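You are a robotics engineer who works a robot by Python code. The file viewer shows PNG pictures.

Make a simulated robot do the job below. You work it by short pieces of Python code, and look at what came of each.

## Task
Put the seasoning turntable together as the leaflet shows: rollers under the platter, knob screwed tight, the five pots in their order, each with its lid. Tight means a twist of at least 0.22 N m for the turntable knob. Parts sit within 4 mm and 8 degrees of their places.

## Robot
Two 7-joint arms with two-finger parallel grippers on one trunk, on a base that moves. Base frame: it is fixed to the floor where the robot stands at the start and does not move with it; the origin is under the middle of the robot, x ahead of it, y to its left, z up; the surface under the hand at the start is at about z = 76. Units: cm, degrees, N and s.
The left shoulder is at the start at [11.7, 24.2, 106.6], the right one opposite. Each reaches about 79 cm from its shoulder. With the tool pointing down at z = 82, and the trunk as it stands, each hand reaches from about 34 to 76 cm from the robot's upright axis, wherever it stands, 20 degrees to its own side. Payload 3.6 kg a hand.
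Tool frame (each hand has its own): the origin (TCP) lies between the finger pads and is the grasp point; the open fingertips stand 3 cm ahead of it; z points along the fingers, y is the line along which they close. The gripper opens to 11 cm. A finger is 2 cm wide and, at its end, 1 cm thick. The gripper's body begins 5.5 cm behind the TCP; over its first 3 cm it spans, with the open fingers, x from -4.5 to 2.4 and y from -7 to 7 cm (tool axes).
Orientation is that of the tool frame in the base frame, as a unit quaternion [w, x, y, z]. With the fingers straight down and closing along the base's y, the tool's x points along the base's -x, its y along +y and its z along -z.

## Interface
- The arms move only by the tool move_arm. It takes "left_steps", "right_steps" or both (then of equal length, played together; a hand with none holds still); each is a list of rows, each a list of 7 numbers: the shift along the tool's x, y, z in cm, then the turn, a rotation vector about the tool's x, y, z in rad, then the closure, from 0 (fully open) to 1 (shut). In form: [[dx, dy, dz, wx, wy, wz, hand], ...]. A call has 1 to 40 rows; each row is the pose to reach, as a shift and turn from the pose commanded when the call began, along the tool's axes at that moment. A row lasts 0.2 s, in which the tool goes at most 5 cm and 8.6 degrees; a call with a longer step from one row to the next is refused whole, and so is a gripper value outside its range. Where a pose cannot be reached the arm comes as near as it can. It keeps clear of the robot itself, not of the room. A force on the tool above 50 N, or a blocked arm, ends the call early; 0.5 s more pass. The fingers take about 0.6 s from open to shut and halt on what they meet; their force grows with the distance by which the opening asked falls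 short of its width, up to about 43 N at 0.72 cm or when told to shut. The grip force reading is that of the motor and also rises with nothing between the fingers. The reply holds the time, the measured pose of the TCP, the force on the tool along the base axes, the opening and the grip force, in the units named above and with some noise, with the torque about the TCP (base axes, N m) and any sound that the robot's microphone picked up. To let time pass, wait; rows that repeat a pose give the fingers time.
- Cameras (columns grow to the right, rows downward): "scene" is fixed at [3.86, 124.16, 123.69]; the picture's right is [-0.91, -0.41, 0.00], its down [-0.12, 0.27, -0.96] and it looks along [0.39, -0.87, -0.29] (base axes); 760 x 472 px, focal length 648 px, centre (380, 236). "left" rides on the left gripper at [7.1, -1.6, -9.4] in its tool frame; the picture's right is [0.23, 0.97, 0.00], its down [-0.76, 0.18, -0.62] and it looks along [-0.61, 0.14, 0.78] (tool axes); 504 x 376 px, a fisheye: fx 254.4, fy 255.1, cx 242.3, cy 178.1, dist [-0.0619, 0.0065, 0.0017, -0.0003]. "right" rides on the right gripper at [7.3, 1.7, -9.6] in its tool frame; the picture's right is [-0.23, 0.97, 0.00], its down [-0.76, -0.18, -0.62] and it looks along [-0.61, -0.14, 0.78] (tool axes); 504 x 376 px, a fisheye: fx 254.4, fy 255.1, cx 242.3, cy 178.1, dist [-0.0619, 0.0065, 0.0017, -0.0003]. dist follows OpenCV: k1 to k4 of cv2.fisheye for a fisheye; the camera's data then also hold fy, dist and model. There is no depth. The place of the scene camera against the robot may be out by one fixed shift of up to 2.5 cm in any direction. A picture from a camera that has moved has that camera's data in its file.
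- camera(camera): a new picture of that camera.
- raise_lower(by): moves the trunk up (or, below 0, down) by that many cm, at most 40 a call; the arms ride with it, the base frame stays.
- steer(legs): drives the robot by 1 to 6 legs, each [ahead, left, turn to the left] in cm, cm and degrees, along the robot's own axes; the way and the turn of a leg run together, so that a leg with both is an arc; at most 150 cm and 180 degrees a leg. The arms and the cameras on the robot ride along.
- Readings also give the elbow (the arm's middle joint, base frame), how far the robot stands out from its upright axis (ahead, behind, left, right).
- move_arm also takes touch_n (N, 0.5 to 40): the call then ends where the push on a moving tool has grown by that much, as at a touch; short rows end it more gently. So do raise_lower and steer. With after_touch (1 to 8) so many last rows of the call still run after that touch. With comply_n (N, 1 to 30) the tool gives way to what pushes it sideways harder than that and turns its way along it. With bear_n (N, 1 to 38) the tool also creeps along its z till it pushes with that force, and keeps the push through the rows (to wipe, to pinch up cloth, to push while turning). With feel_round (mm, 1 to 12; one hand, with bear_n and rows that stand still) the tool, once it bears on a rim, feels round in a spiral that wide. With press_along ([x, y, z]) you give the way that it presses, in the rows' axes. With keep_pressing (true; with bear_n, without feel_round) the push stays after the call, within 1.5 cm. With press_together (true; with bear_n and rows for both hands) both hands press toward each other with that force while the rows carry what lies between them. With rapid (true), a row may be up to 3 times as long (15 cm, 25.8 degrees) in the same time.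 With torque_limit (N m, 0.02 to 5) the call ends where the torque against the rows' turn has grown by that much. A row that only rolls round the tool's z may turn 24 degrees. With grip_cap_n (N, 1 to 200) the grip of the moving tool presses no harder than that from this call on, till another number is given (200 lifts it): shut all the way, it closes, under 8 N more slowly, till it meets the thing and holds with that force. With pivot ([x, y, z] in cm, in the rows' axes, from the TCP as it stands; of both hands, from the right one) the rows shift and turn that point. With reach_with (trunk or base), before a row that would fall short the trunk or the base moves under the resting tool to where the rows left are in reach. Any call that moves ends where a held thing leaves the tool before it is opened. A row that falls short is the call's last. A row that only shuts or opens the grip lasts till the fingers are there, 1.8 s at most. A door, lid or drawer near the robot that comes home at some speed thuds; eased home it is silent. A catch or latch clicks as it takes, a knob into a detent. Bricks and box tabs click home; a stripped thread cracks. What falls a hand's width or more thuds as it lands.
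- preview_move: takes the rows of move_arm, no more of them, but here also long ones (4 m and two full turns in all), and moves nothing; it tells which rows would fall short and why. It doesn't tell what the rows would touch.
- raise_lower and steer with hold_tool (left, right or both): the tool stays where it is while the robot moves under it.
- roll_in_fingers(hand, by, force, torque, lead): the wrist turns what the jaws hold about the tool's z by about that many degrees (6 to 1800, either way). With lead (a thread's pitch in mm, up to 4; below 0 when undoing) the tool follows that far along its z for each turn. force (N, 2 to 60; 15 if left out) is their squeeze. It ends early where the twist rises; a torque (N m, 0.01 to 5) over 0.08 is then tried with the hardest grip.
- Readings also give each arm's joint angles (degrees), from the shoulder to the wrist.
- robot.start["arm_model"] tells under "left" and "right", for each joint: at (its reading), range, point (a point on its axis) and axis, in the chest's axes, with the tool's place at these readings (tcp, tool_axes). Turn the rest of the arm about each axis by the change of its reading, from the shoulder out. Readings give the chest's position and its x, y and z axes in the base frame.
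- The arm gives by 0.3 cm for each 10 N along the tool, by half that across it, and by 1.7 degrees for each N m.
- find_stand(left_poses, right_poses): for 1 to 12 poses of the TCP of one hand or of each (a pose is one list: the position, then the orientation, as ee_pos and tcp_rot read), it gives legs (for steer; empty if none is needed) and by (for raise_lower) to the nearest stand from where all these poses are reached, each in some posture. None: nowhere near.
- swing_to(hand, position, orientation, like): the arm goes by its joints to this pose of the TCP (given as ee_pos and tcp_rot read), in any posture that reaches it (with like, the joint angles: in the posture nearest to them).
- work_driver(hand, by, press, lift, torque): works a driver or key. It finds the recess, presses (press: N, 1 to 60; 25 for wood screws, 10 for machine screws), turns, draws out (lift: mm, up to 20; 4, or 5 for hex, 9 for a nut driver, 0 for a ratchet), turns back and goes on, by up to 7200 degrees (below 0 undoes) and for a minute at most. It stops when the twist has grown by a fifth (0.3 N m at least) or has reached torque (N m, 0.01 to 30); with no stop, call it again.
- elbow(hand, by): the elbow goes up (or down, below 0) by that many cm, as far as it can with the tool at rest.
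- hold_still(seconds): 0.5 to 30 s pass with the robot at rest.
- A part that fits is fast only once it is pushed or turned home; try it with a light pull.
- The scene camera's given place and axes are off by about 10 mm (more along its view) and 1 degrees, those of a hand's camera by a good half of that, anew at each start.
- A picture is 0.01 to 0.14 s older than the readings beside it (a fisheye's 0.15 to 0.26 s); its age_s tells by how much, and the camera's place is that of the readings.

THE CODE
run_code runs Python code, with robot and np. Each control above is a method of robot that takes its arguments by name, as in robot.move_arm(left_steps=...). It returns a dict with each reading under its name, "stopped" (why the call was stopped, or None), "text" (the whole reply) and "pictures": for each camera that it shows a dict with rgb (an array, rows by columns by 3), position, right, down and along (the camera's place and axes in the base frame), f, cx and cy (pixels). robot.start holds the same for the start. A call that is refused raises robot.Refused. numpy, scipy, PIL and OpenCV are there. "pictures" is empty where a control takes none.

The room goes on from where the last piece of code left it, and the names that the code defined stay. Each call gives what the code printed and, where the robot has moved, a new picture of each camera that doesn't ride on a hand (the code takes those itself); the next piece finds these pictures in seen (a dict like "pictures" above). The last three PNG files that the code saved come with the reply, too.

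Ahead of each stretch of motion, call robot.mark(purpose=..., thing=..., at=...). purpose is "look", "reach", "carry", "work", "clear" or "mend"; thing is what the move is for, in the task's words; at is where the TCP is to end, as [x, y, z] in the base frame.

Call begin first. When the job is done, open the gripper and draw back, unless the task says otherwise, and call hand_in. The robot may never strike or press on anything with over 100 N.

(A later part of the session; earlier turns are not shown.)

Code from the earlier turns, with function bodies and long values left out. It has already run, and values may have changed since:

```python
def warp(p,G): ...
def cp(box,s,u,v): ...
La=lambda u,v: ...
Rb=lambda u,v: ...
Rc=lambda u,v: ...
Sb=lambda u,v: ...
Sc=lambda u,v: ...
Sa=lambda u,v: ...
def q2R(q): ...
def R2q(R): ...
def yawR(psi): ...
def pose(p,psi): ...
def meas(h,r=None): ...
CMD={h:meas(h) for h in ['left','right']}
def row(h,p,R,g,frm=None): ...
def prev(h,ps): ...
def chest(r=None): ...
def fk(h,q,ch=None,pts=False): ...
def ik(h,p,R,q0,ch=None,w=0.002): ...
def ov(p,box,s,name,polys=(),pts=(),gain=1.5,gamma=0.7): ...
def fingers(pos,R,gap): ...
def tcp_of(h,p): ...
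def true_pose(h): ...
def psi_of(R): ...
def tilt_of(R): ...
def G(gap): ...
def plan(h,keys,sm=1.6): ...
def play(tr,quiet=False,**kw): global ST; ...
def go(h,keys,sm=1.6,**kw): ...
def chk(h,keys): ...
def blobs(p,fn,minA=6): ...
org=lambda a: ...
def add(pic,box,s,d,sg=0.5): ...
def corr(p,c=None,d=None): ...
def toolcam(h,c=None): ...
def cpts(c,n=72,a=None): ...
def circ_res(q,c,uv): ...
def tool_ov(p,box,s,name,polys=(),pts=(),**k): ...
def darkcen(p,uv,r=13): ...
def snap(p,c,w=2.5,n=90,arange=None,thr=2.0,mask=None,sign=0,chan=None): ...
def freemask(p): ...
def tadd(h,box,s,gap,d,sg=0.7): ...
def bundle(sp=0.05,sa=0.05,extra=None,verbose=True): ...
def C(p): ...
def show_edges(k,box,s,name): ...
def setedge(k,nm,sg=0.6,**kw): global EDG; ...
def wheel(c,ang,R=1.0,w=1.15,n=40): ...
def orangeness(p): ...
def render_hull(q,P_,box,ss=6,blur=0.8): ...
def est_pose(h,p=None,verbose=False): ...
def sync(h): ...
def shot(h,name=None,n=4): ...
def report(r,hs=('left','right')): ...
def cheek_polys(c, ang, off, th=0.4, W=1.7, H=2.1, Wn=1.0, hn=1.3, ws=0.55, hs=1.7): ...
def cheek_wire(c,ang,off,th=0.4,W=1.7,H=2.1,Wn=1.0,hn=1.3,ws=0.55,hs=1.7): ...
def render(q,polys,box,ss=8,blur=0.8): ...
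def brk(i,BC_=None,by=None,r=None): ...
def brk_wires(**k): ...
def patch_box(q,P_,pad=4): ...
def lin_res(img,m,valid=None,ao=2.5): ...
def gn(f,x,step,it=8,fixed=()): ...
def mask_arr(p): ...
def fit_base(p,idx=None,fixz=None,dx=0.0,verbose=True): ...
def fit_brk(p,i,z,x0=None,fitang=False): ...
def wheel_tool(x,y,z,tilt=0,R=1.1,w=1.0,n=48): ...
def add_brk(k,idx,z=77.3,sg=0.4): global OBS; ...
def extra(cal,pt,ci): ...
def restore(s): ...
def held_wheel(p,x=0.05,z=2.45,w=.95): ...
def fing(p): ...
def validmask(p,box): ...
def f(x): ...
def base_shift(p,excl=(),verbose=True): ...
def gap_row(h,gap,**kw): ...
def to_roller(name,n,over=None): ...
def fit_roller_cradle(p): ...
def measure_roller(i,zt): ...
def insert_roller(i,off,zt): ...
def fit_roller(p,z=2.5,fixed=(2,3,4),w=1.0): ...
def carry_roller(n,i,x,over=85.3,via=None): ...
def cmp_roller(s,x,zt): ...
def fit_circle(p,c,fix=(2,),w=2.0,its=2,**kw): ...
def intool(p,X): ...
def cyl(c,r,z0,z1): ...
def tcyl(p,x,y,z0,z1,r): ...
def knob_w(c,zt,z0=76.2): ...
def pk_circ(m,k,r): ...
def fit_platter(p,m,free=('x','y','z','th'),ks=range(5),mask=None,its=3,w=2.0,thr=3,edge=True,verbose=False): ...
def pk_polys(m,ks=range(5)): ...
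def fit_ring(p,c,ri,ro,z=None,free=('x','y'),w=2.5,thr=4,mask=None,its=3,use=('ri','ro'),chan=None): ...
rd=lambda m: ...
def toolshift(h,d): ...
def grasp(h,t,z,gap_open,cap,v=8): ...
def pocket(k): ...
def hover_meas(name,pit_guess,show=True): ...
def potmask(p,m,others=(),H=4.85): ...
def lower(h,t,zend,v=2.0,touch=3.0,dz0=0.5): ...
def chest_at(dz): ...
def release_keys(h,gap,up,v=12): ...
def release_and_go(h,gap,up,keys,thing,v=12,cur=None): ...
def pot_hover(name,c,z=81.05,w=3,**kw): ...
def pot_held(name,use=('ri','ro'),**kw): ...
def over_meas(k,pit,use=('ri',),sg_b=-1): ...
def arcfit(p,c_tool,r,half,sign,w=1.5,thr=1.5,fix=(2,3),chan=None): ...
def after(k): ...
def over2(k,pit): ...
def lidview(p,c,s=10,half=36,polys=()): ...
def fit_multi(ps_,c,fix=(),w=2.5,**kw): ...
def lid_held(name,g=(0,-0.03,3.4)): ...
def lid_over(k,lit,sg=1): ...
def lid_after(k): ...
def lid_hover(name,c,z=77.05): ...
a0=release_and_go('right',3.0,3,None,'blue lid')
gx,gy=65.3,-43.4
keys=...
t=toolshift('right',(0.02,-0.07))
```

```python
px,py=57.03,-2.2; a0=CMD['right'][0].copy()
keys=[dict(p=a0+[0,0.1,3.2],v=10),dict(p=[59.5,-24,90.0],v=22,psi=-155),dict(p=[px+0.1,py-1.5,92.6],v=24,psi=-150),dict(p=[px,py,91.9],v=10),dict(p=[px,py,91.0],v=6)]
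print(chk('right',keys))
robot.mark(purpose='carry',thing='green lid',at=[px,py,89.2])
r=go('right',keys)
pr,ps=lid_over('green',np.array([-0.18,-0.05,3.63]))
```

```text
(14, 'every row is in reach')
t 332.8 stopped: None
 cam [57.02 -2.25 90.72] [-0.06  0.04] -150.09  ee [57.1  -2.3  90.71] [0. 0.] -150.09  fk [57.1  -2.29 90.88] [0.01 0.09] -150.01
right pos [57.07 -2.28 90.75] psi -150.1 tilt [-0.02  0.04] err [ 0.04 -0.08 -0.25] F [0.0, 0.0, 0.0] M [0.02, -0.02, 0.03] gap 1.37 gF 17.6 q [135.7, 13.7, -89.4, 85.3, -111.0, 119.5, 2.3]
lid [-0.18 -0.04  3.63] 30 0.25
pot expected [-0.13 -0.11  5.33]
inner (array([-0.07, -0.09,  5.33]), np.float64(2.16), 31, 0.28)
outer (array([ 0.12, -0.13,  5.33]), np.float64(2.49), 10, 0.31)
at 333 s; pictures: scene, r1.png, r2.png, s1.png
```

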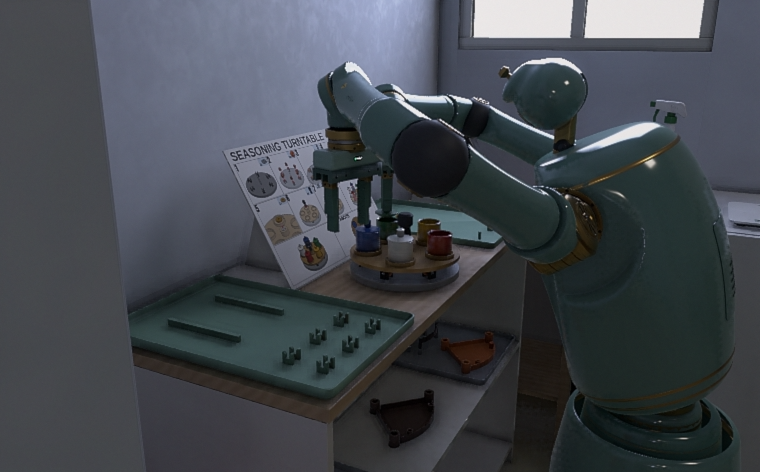

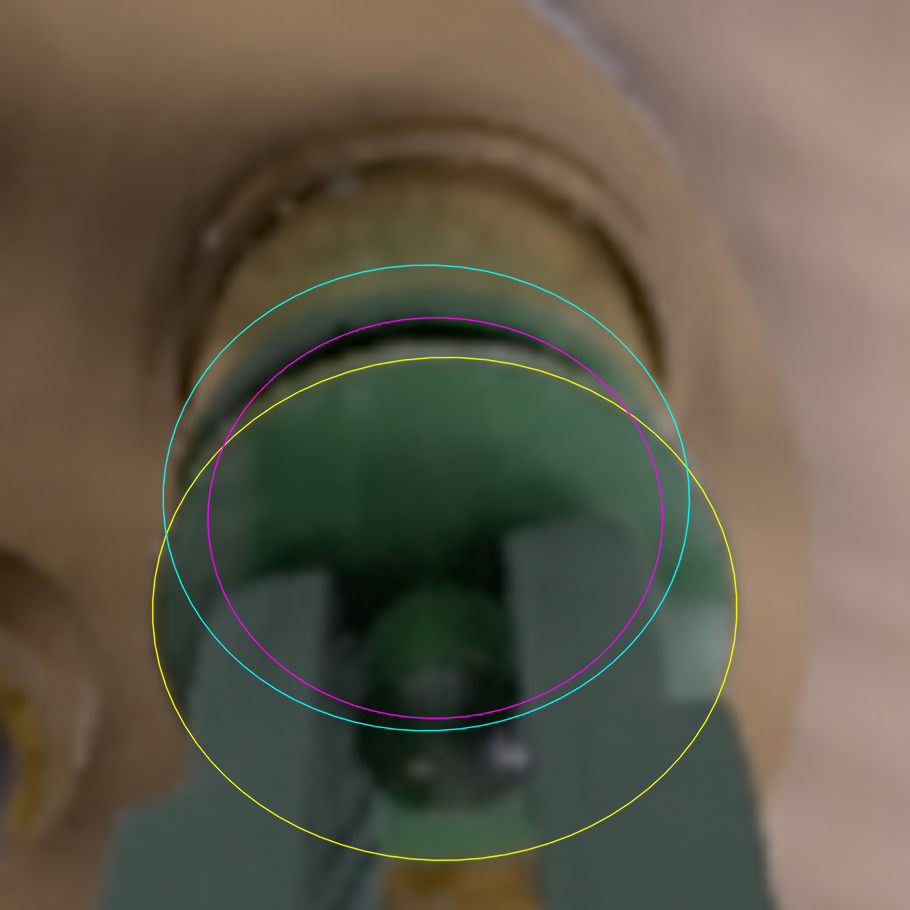

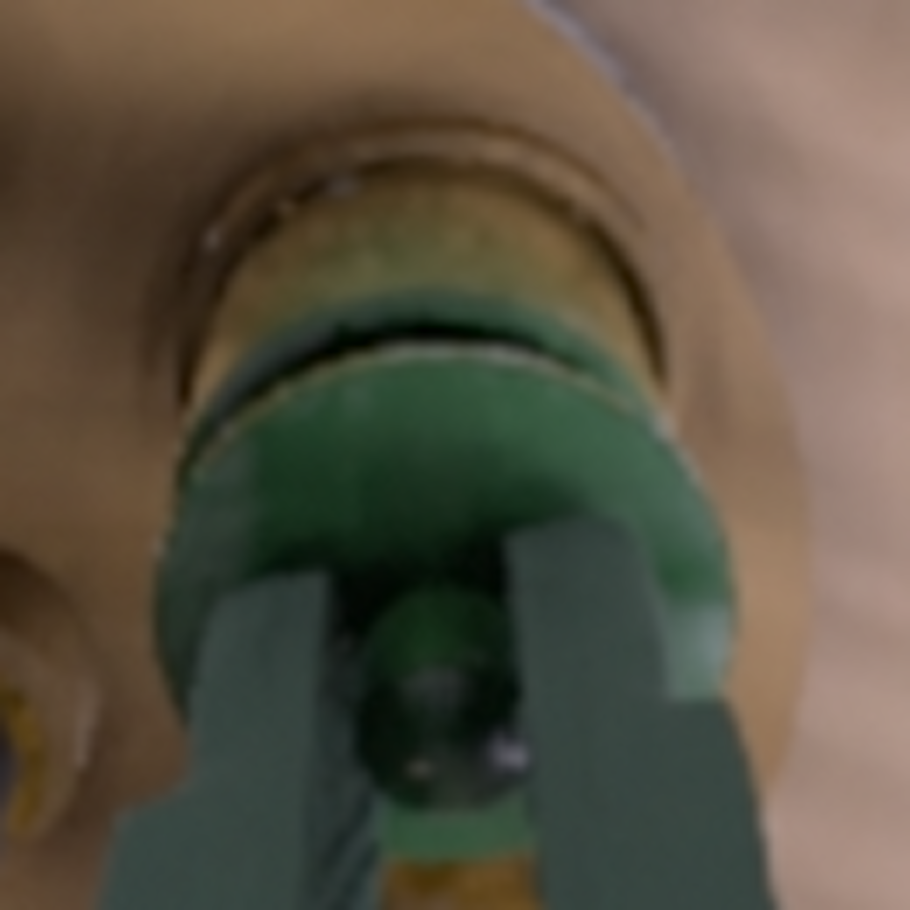

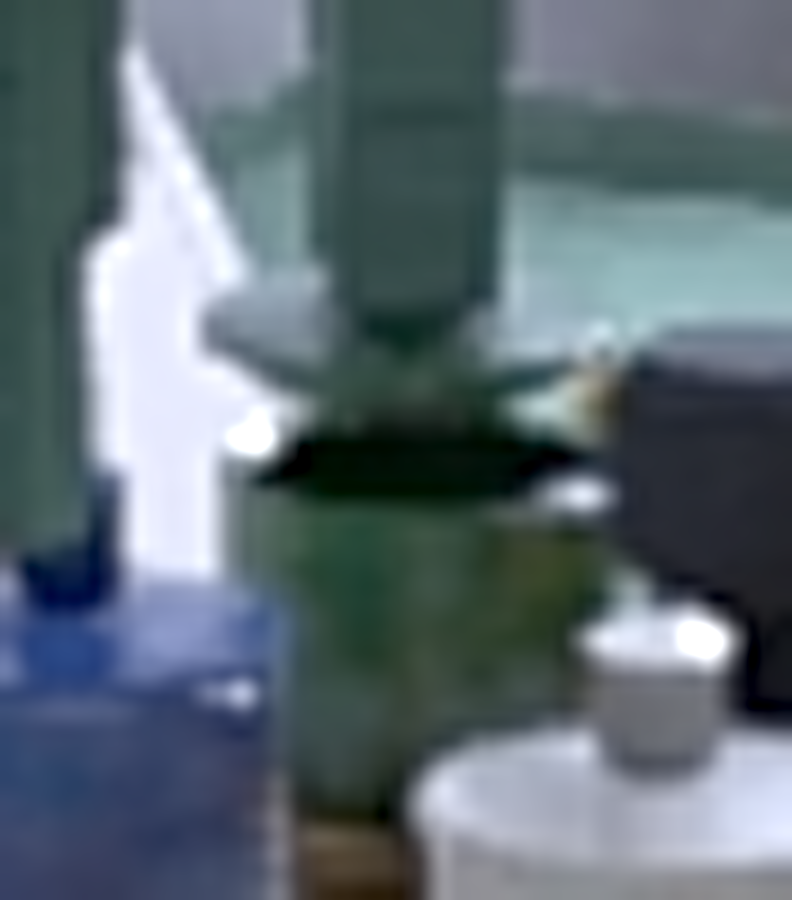

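```python
t=toolshift('right',(-0.02,-0.05))
r=lower('right',t,88.8,v=1.4,dz0=0.3,touch=7)
LIT=np.array([-0.1,-0.04,3.63])
pr,ps=lid_after('green')
```

```text
t 335.4 stopped: stopped in row 10 (right hand): the force on the tool changed by as much as was asked; the commanded pose now lies on the row's line, as far along as the tool got
 cam [57.06 -2.22 89.3 ] [-0.08 -0.  ] -150.05  ee [57.14 -2.11 89.25] [0. 0.] -150.09  fk [57.08 -2.17 89.35] [-0.   0.1] -150.12
right pos [57.1  -2.16 89.29] psi -150.1 tilt [-0.03  0.02] err [0.11 0.   0.49] F [-0.9, -0.4, 0.7] M [-0.01, 0.0, 0.0] gap 1.37 gF 17.8 q [133.9, 13.9, -89.6, 86.6, -111.7, 117.9, 4.1]
{'stopped in row 10 (right hand)': "the force on the tool changed by as much as was asked; the commanded pose now lies on the row's line, as far along as the tool got"}
lid [56.94 -2.21 85.69  2.55] 48 0.13 [-0.16 -0.04  3.6 ]
at 335 s; pictures: scene, s1.png, r2.png
```

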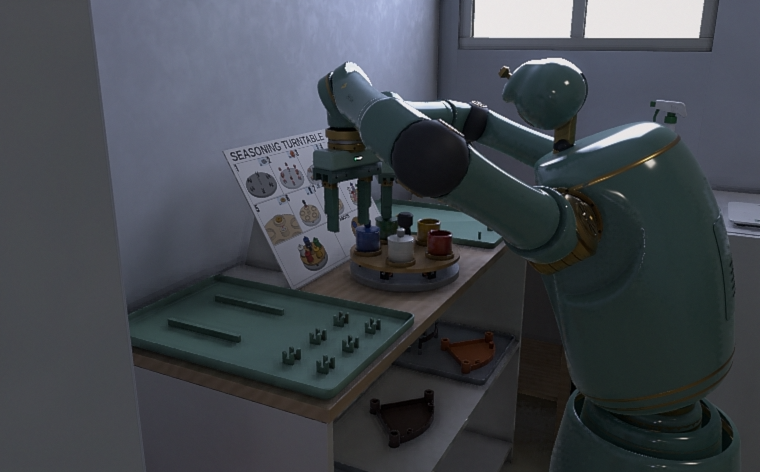

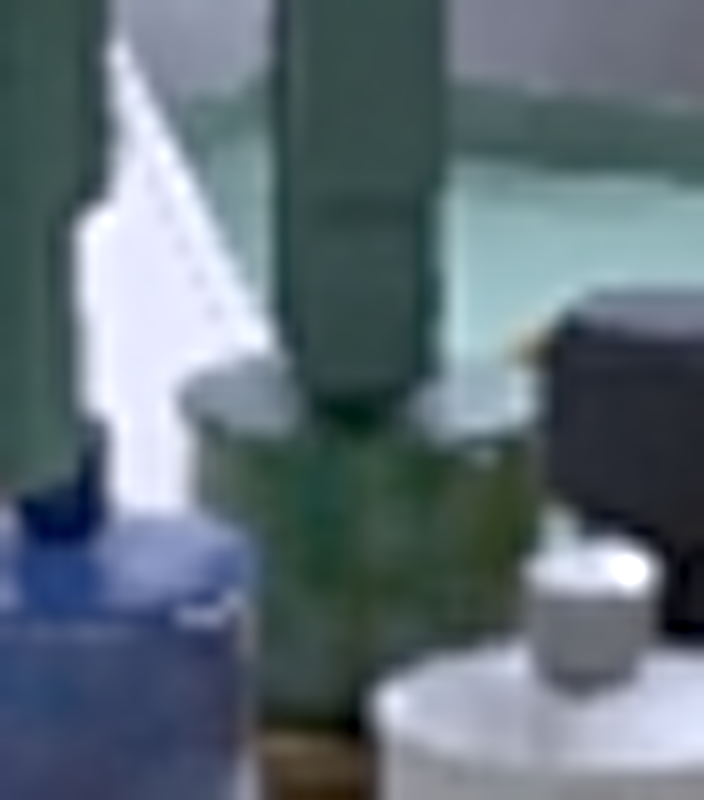

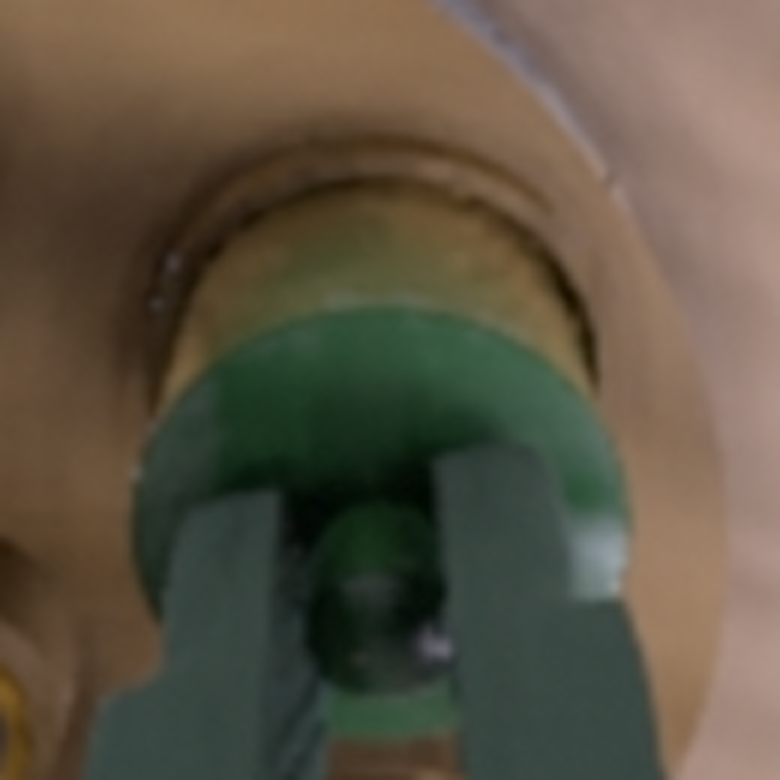

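```python
a0=release_and_go('right',3.0,3,None,'green lid')
gx,gy=65.62,-30.0
robot.mark(purpose='reach',thing='yellow lid',at=[gx,gy,80.5])
keys=[dict(p=a0+[0,0,2.4],v=10),dict(p=a0+[0.3,-1.8,3.2],v=14),dict(p=[60,-15,91.5],v=24),dict(p=[gx-0.7,gy+1.8,86.8],psi=-148,v=22,gap=3.0),dict(p=[gx,gy,85.0],v=12),dict(p=[gx,gy,83.3],v=8)]
print(chk('right',keys))
r=go('right',keys)
pr,cc,it=lid_hover('ylid_hover',(gx,gy))
```

```text
(12, 'every row is in reach')
t 338.7 stopped: None
 cam [ 65.56 -30.26  83.29] [-0.04  0.04] -148.02  ee [ 65.71 -30.16  83.22] [0.19 0.17] -148.06  fk [ 65.6  -30.2   83.37] [0.13 0.13] -148.02
right pos [ 65.63 -30.21  83.28] psi -148.0 tilt [0.09 0.11] err [ 0.01 -0.21 -0.02] F [-0.8, -0.1, -0.4] M [0.0, 0.04, -0.01] gap 2.95 gF 0.1 q [132.4, 45.0, -102.9, 80.8, -114.1, 111.3, -33.6]
[ 65.82 -29.93  77.05   2.55] 54 0.6 [ 0.3  -0.13  6.23]
z free [ 65.71 -29.97  76.73   2.55] 54 0.13 [ 0.18 -0.15  6.56]
at 339 s; pictures: scene, r2.png, r1.png, s1.png
```

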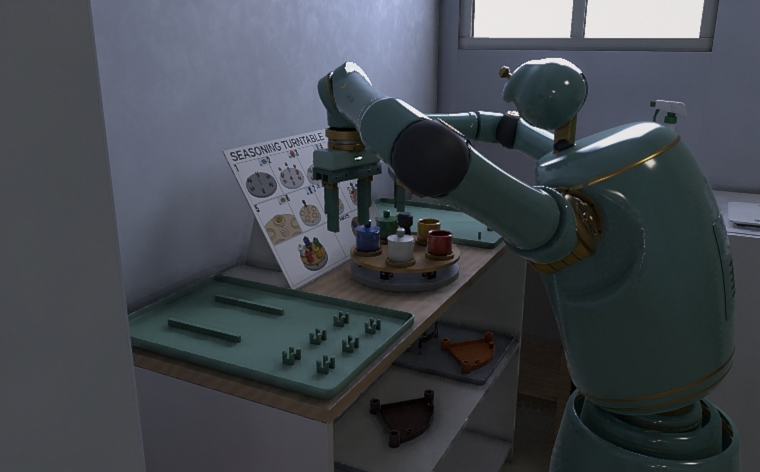

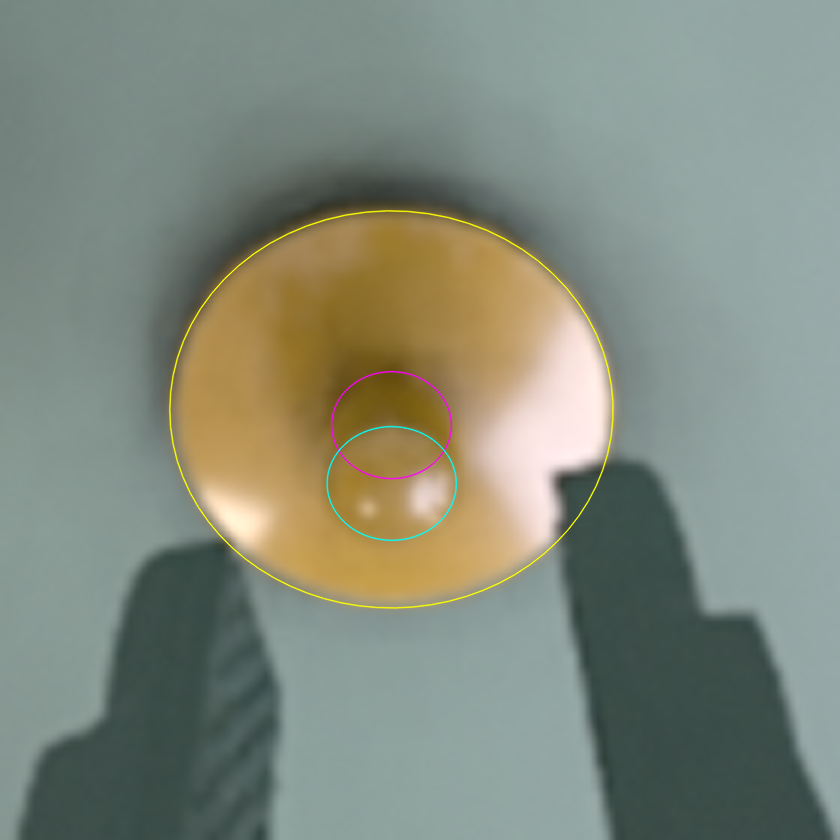

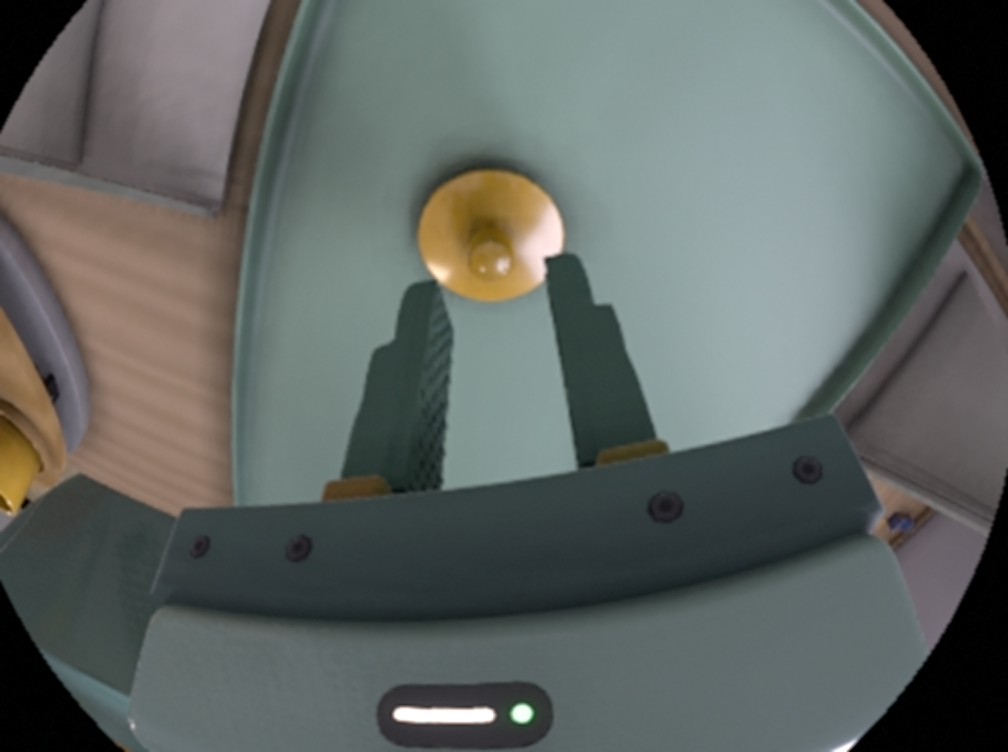

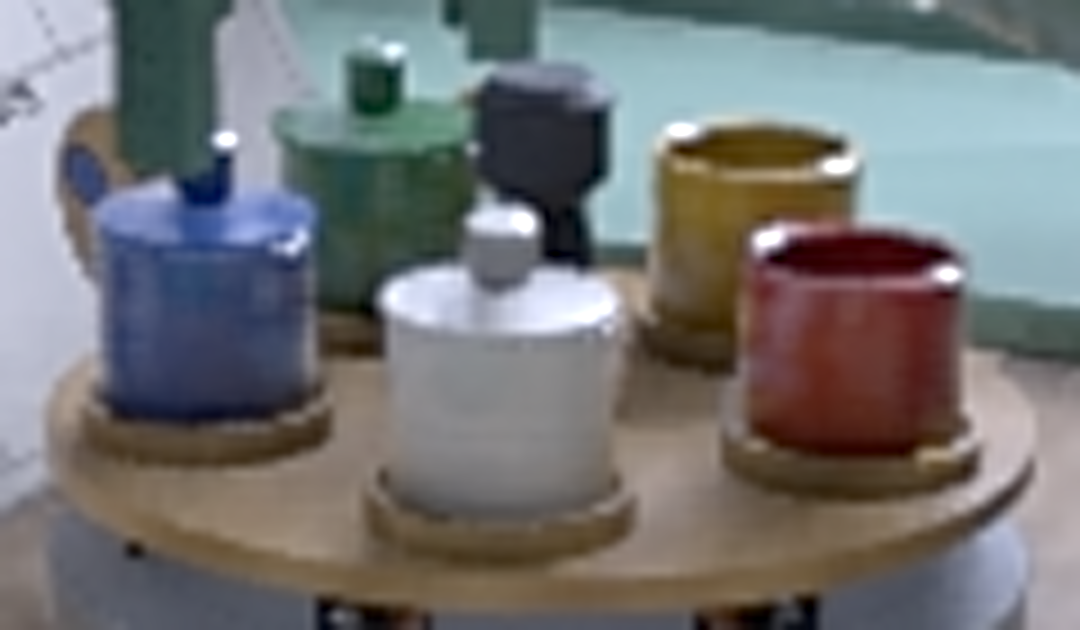

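```python
t=toolshift('right',(0.17,-0.07))
robot.mark(purpose='reach',thing='yellow lid',at=[65.8,-29.95,80.5])
r=grasp('right',t,80.45,2.8,20,v=5)
pr,cc,LIT=lid_held('ylid_held',(0,-0.03,3.5))
```

```text
t 341.4 stopped: None
 cam [ 65.75 -29.84  80.42] [0.18 0.04] -148.01  ee [ 65.82 -29.92  80.58] [0.19 0.17] -148.06  fk [ 65.7  -29.87  80.57] [0.16 0.14] -148.02
right pos [ 65.77 -29.88  80.51] psi -148.0 tilt [0.18 0.11] err [ 0.04 -0.03  0.06] F [0.2, 0.5, 2.7] M [-0.03, -0.01, 0.02] gap 1.39 gF 20.7 q [128.8, 45.2, -102.3, 81.8, -114.5, 107.7, -30.9]
[ 65.56 -29.91  76.86   2.55] 46 0.11 [-0.21 -0.08  3.66]
at 341 s; pictures: scene, r2.png
```

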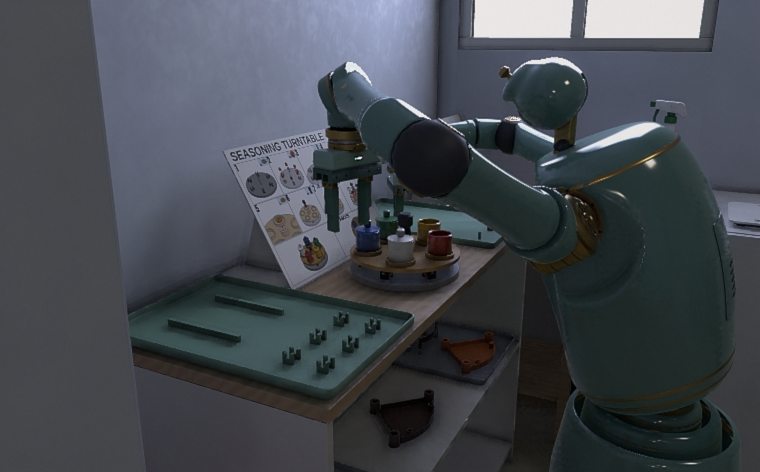

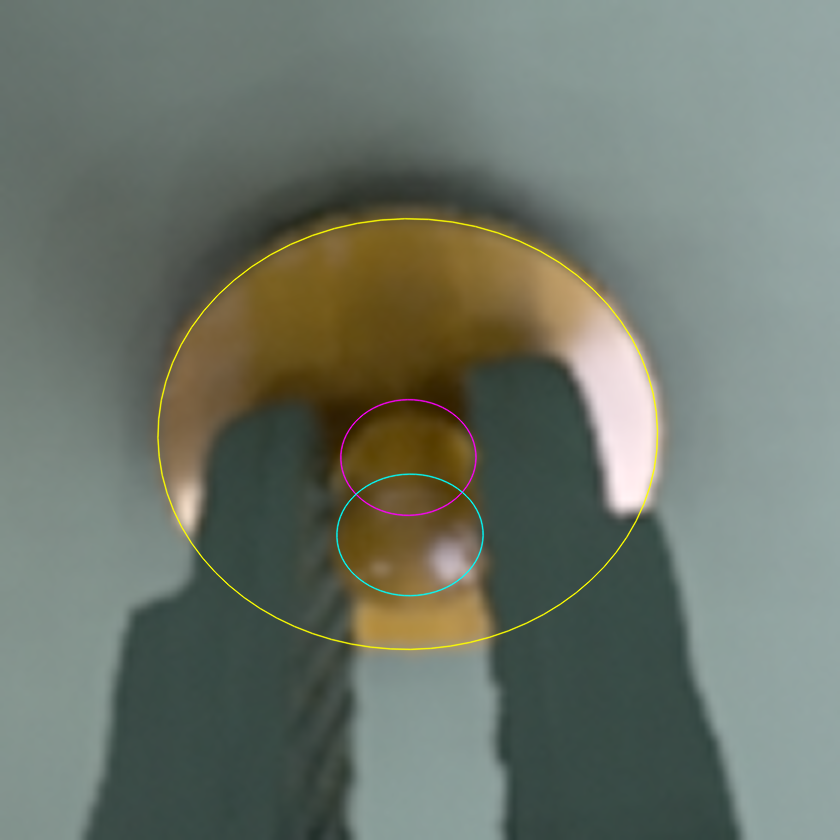

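```python
px,py=48.15,-4.7; a0=CMD['right'][0].copy()
keys=[dict(p=a0+[-0.1,0.1,3.2],v=10),dict(p=[56,-18,90.5],v=22),dict(p=[px+0.7,py-1.3,92.6],v=22),dict(p=[px,py,91.9],v=10),dict(p=[px,py,91.0],v=6)]
print(chk('right',keys))
robot.mark(purpose='carry',thing='yellow lid',at=[px,py,89.2])
r=go('right',keys)
LIT=np.array([-0.1,-0.05,3.53])
pr,ps=lid_over('yellow',LIT)
```

```text
(12, 'every row is in reach')
t 344.2 stopped: None
 cam [48.23 -4.8  91.08] [ 0.13 -0.  ] -148.00  ee [48.19 -4.83 90.99] [0.11 0.03] -148.06  fk [48.09 -4.8  91.13] [0.12 0.11] -148.03
right pos [48.19 -4.81 91.06] psi -148.0 tilt [0.12 0.04] err [ 0.04 -0.11  0.06] F [0.2, 0.3, -0.3] M [-0.01, -0.03, -0.02] gap 1.38 gF 20.6 q [136.5, 22.2, -84.0, 108.8, -106.9, 118.8, 16.8]
lid [-0.03 -0.03  3.53] 46 0.27
pot expected [-0.05 -0.1   5.64]
inner (array([0.05, 0.02, 5.64]), np.float64(2.16), 33, 0.14)
outer (array([ 0.04, -0.04,  5.64]), np.float64(2.49), 29, 0.15)
at 344 s; pictures: scene, r1.png, r2.png, s1.png
```

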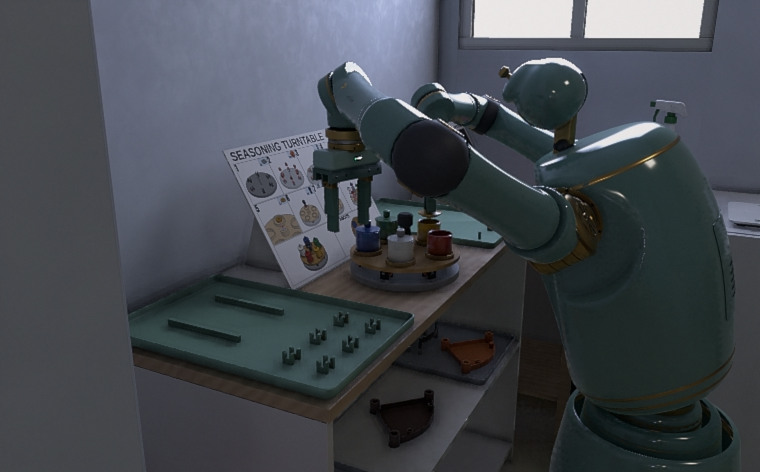

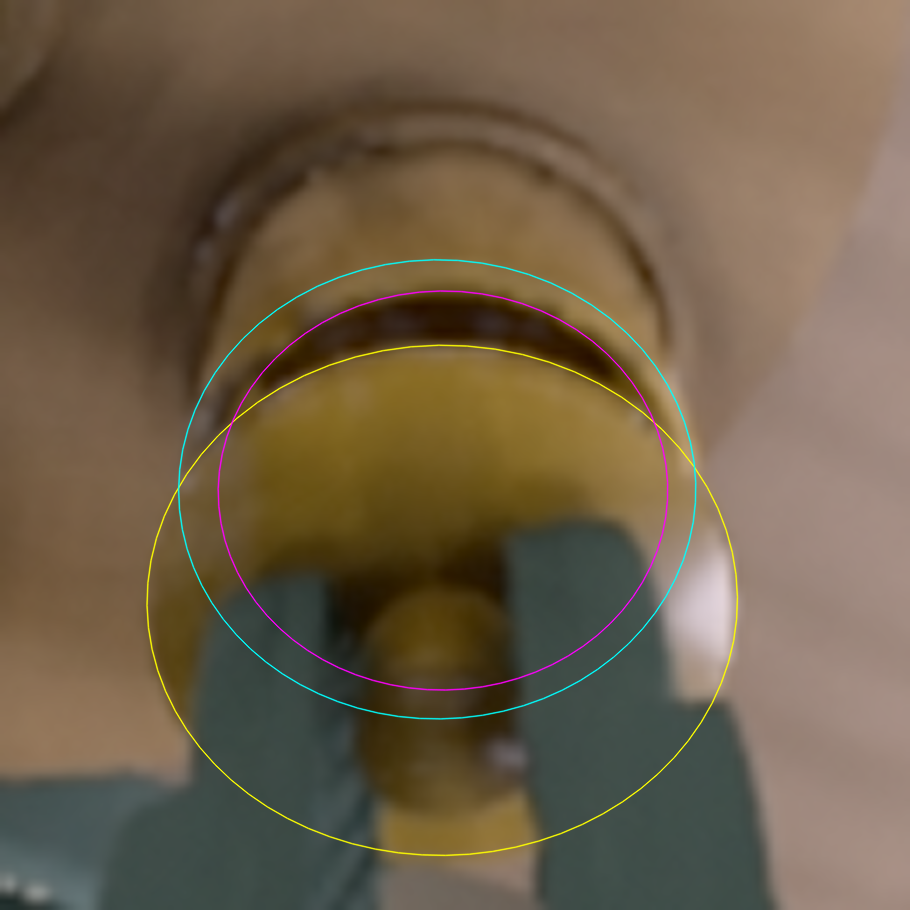

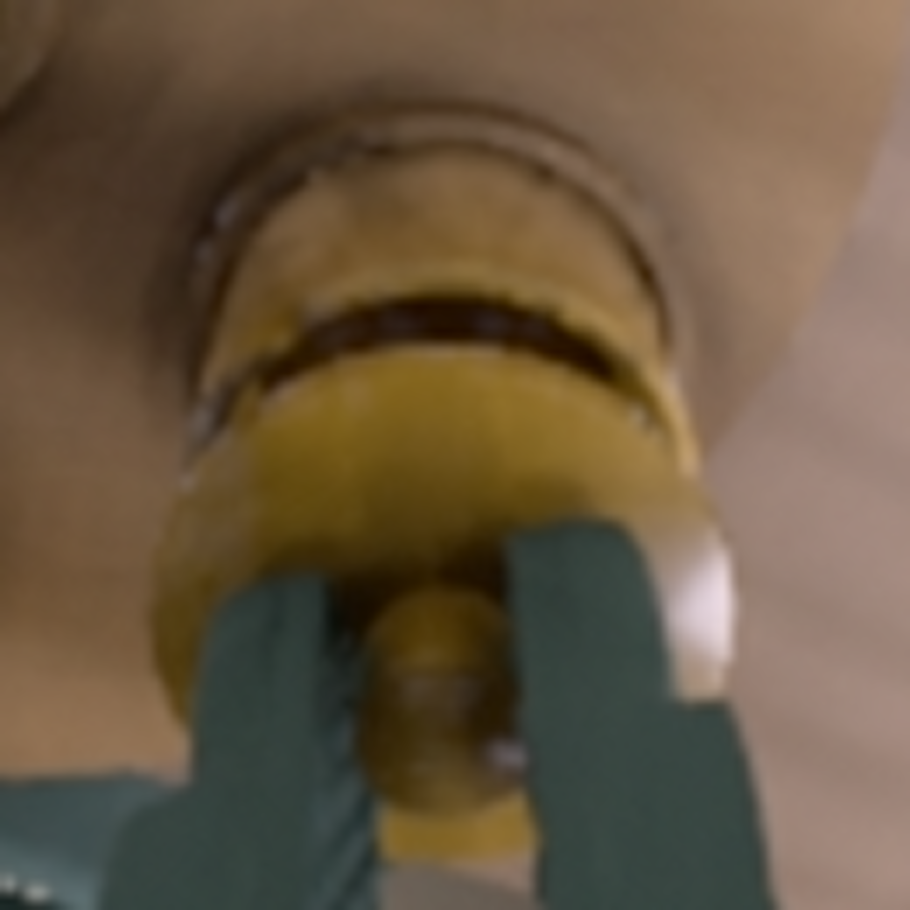

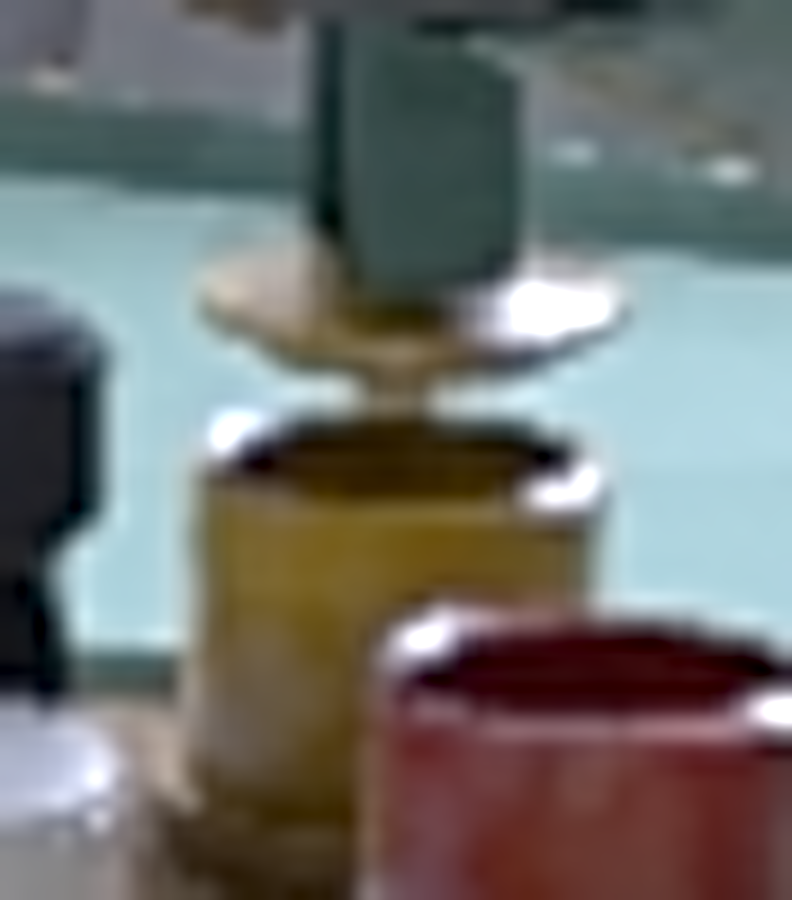

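```python
t=toolshift('right',(0.09,0.03))
r=lower('right',t,88.55,v=1.4,dz0=0.4,touch=7)
pr,ps=lid_after('yellow')
```

```text
t 346.6 stopped: stopped in row 10 (right hand): the force on the tool changed by as much as was asked; the commanded pose now lies on the row's line, as far along as the tool got
 cam [48.17 -4.78 89.23] [-0.01 -0.03] -147.91  ee [48.16 -4.74 89.16] [0.11 0.03] -148.06  fk [48.1  -4.76 89.31] [0.23 0.08] -147.89
right pos [48.15 -4.76 89.22] psi -148.0 tilt [0.09 0.02] err [-0.09 -0.08  0.67] F [-0.1, -0.3, -0.3] M [0.01, 0.02, 0.02] gap 1.38 gF 21.7 q [134.4, 22.4, -84.8, 110.5, -108.2, 116.9, 18.6]
{'stopped in row 10 (right hand)': "the force on the tool changed by as much as was asked; the commanded pose now lies on the row's line, as far along as the tool got"}
lid [47.9  -4.82 85.54  2.55] 45 0.22 [-0.24 -0.08  3.68]
at 347 s; pictures: scene, s1.png, r2.png
```

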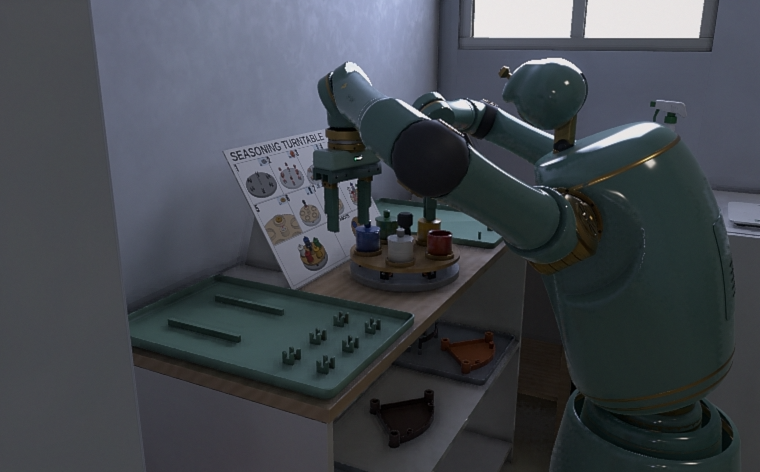

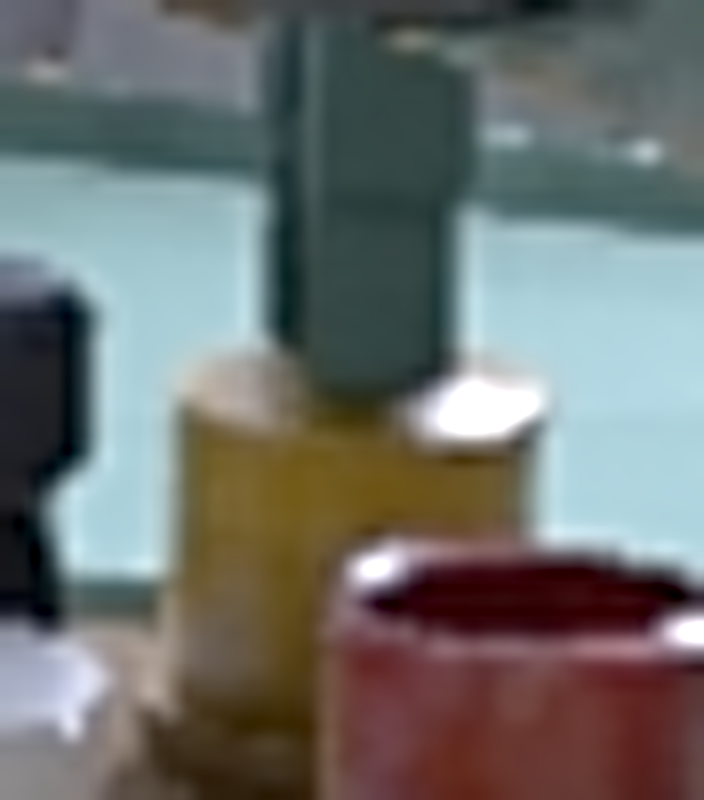

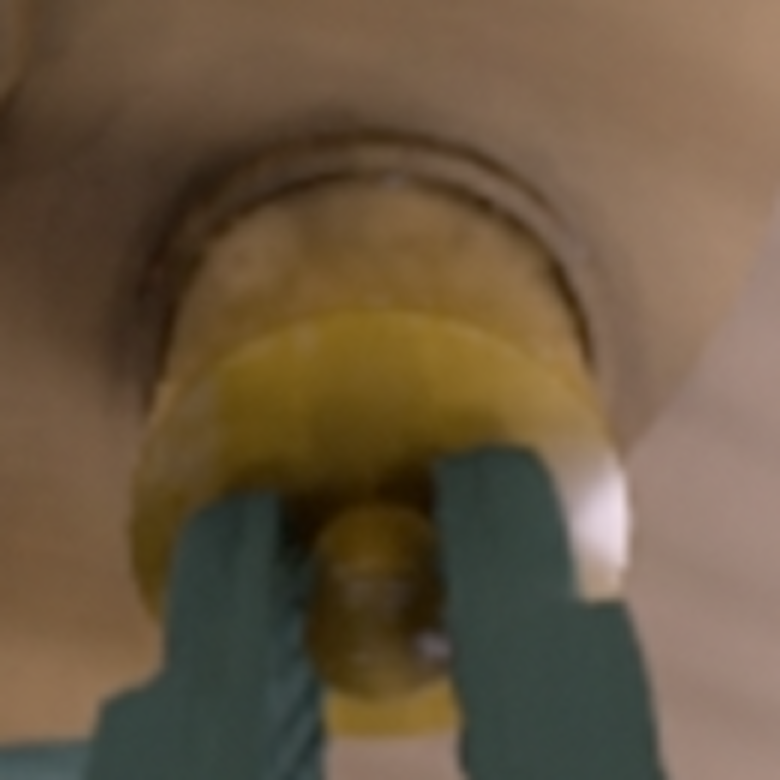

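```python
gx,gy=40.65,-41.0
a0=CMD['right'][0].copy()
keys=[dict(p=a0+[0,0,2.4],v=10),dict(p=a0+[-0.3,-1.8,3.2],v=14),dict(p=[45,-19,91.3],v=24),dict(p=[gx+0.4,gy+2.0,86.8],psi=-148,v=22,gap=3.0),dict(p=[gx,gy,85.0],v=12),dict(p=[gx,gy,83.3],v=8)]
ok=chk('right',keys+[dict(p=[gx,gy,80.4],v=8)]); print(ok)
if 'every row' in ok[1]:
    a0=release_and_go('right',3.0,3,None,'yellow lid')
    robot.mark(purpose='reach',thing='red lid',at=[gx,gy,80.5])
    r=go('right',keys)
    pr,cc,it=lid_hover('rlid_hover',(gx,gy))
```

```text
(15, 'every row is in reach')
t 350.5 stopped: None
 cam [ 40.82 -40.82  83.27] [-0.02  0.08] -147.98  ee [ 40.69 -40.91  83.13] [0.11 0.03] -148.06  fk [ 40.69 -40.94  83.34] [0.15 0.1 ] -148.04
right pos [ 40.74 -40.88  83.23] psi -148.0 tilt [0.07 0.07] err [ 0.09  0.12 -0.07] F [0.4, 0.3, -0.7] M [-0.05, 0.0, -0.02] gap 2.93 gF 0.0 q [140.9, 95.7, -97.0, 131.6, -128.5, 133.4, -43.7]
[ 40.7  -40.76  77.05   2.55] 51 0.5 [ 0.02 -0.12  6.18]
z free [ 40.61 -40.8   76.8    2.55] 51 0.16 [-0.08 -0.14  6.43]
at 350 s; pictures: scene, r2.png, r1.png, s1.png
```

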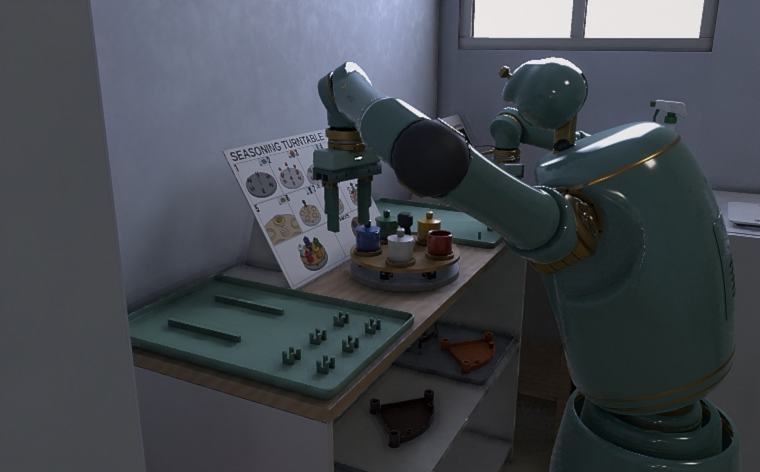

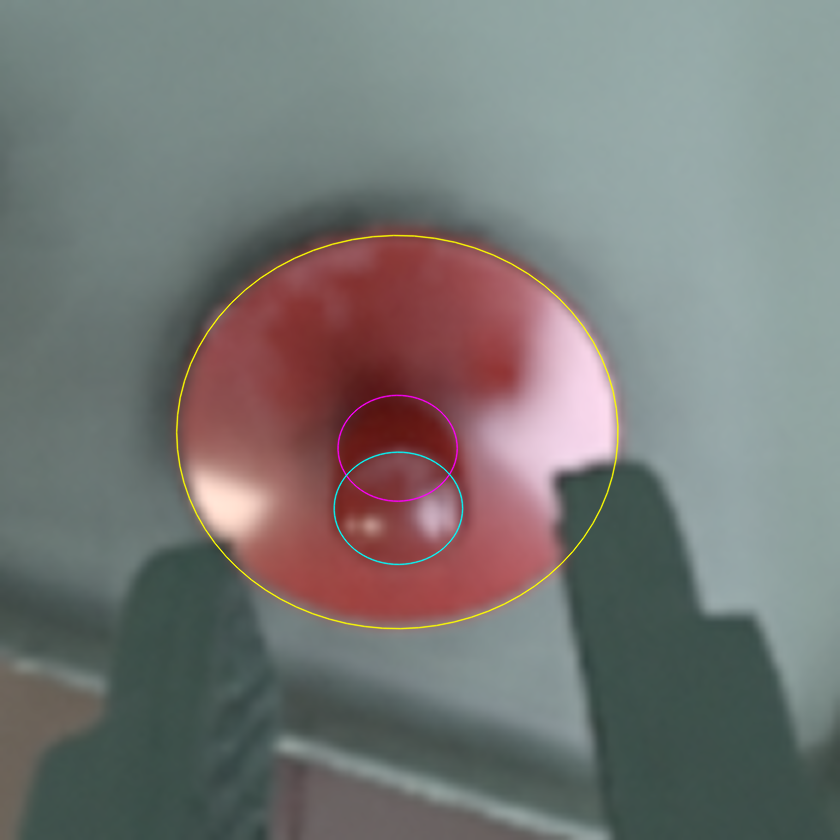

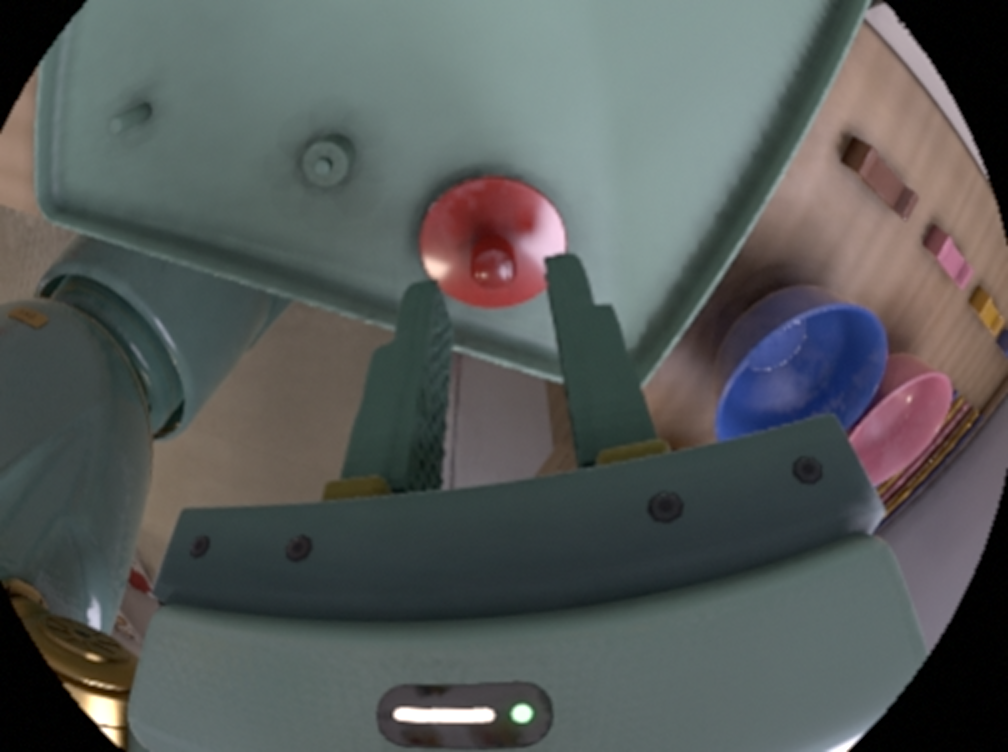

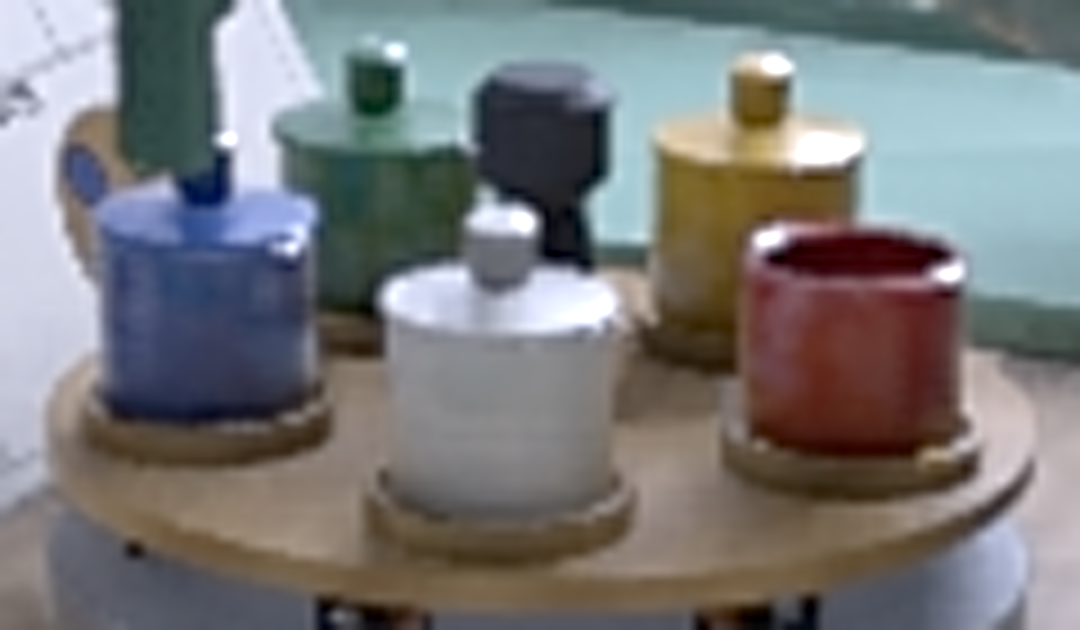

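```python
t=toolshift('right',(-0.02,-0.08))
robot.mark(purpose='reach',thing='red lid',at=[40.7,-40.78,80.5])
r=grasp('right',t,80.52,2.8,20,v=5)
pr,cc,LIT=lid_held('rlid_held',(0,-0.03,3.5))
```

```text
t 353.0 stopped: None
 cam [ 40.75 -40.89  80.45] [-0.17  0.05] -148.06  ee [ 40.77 -41.    80.5 ] [-0.14  0.08] -147.95  fk [ 40.61 -40.96  80.59] [-0.08  0.03] -148.01
right pos [ 40.73 -40.95  80.5 ] psi -148.0 tilt [-0.14  0.06] err [ 0.14 -0.01 -0.02] F [-1.4, -0.5, 2.9] M [0.03, 0.02, 0.05] gap 1.39 gF 16.9 q [137.8, 97.1, -99.8, 132.9, -127.9, 126.4, -40.0]
[ 40.64 -40.91  76.77   2.55] 51 0.21 [-0.05 -0.08  3.73]
at 353 s; pictures: scene, r2.png
```

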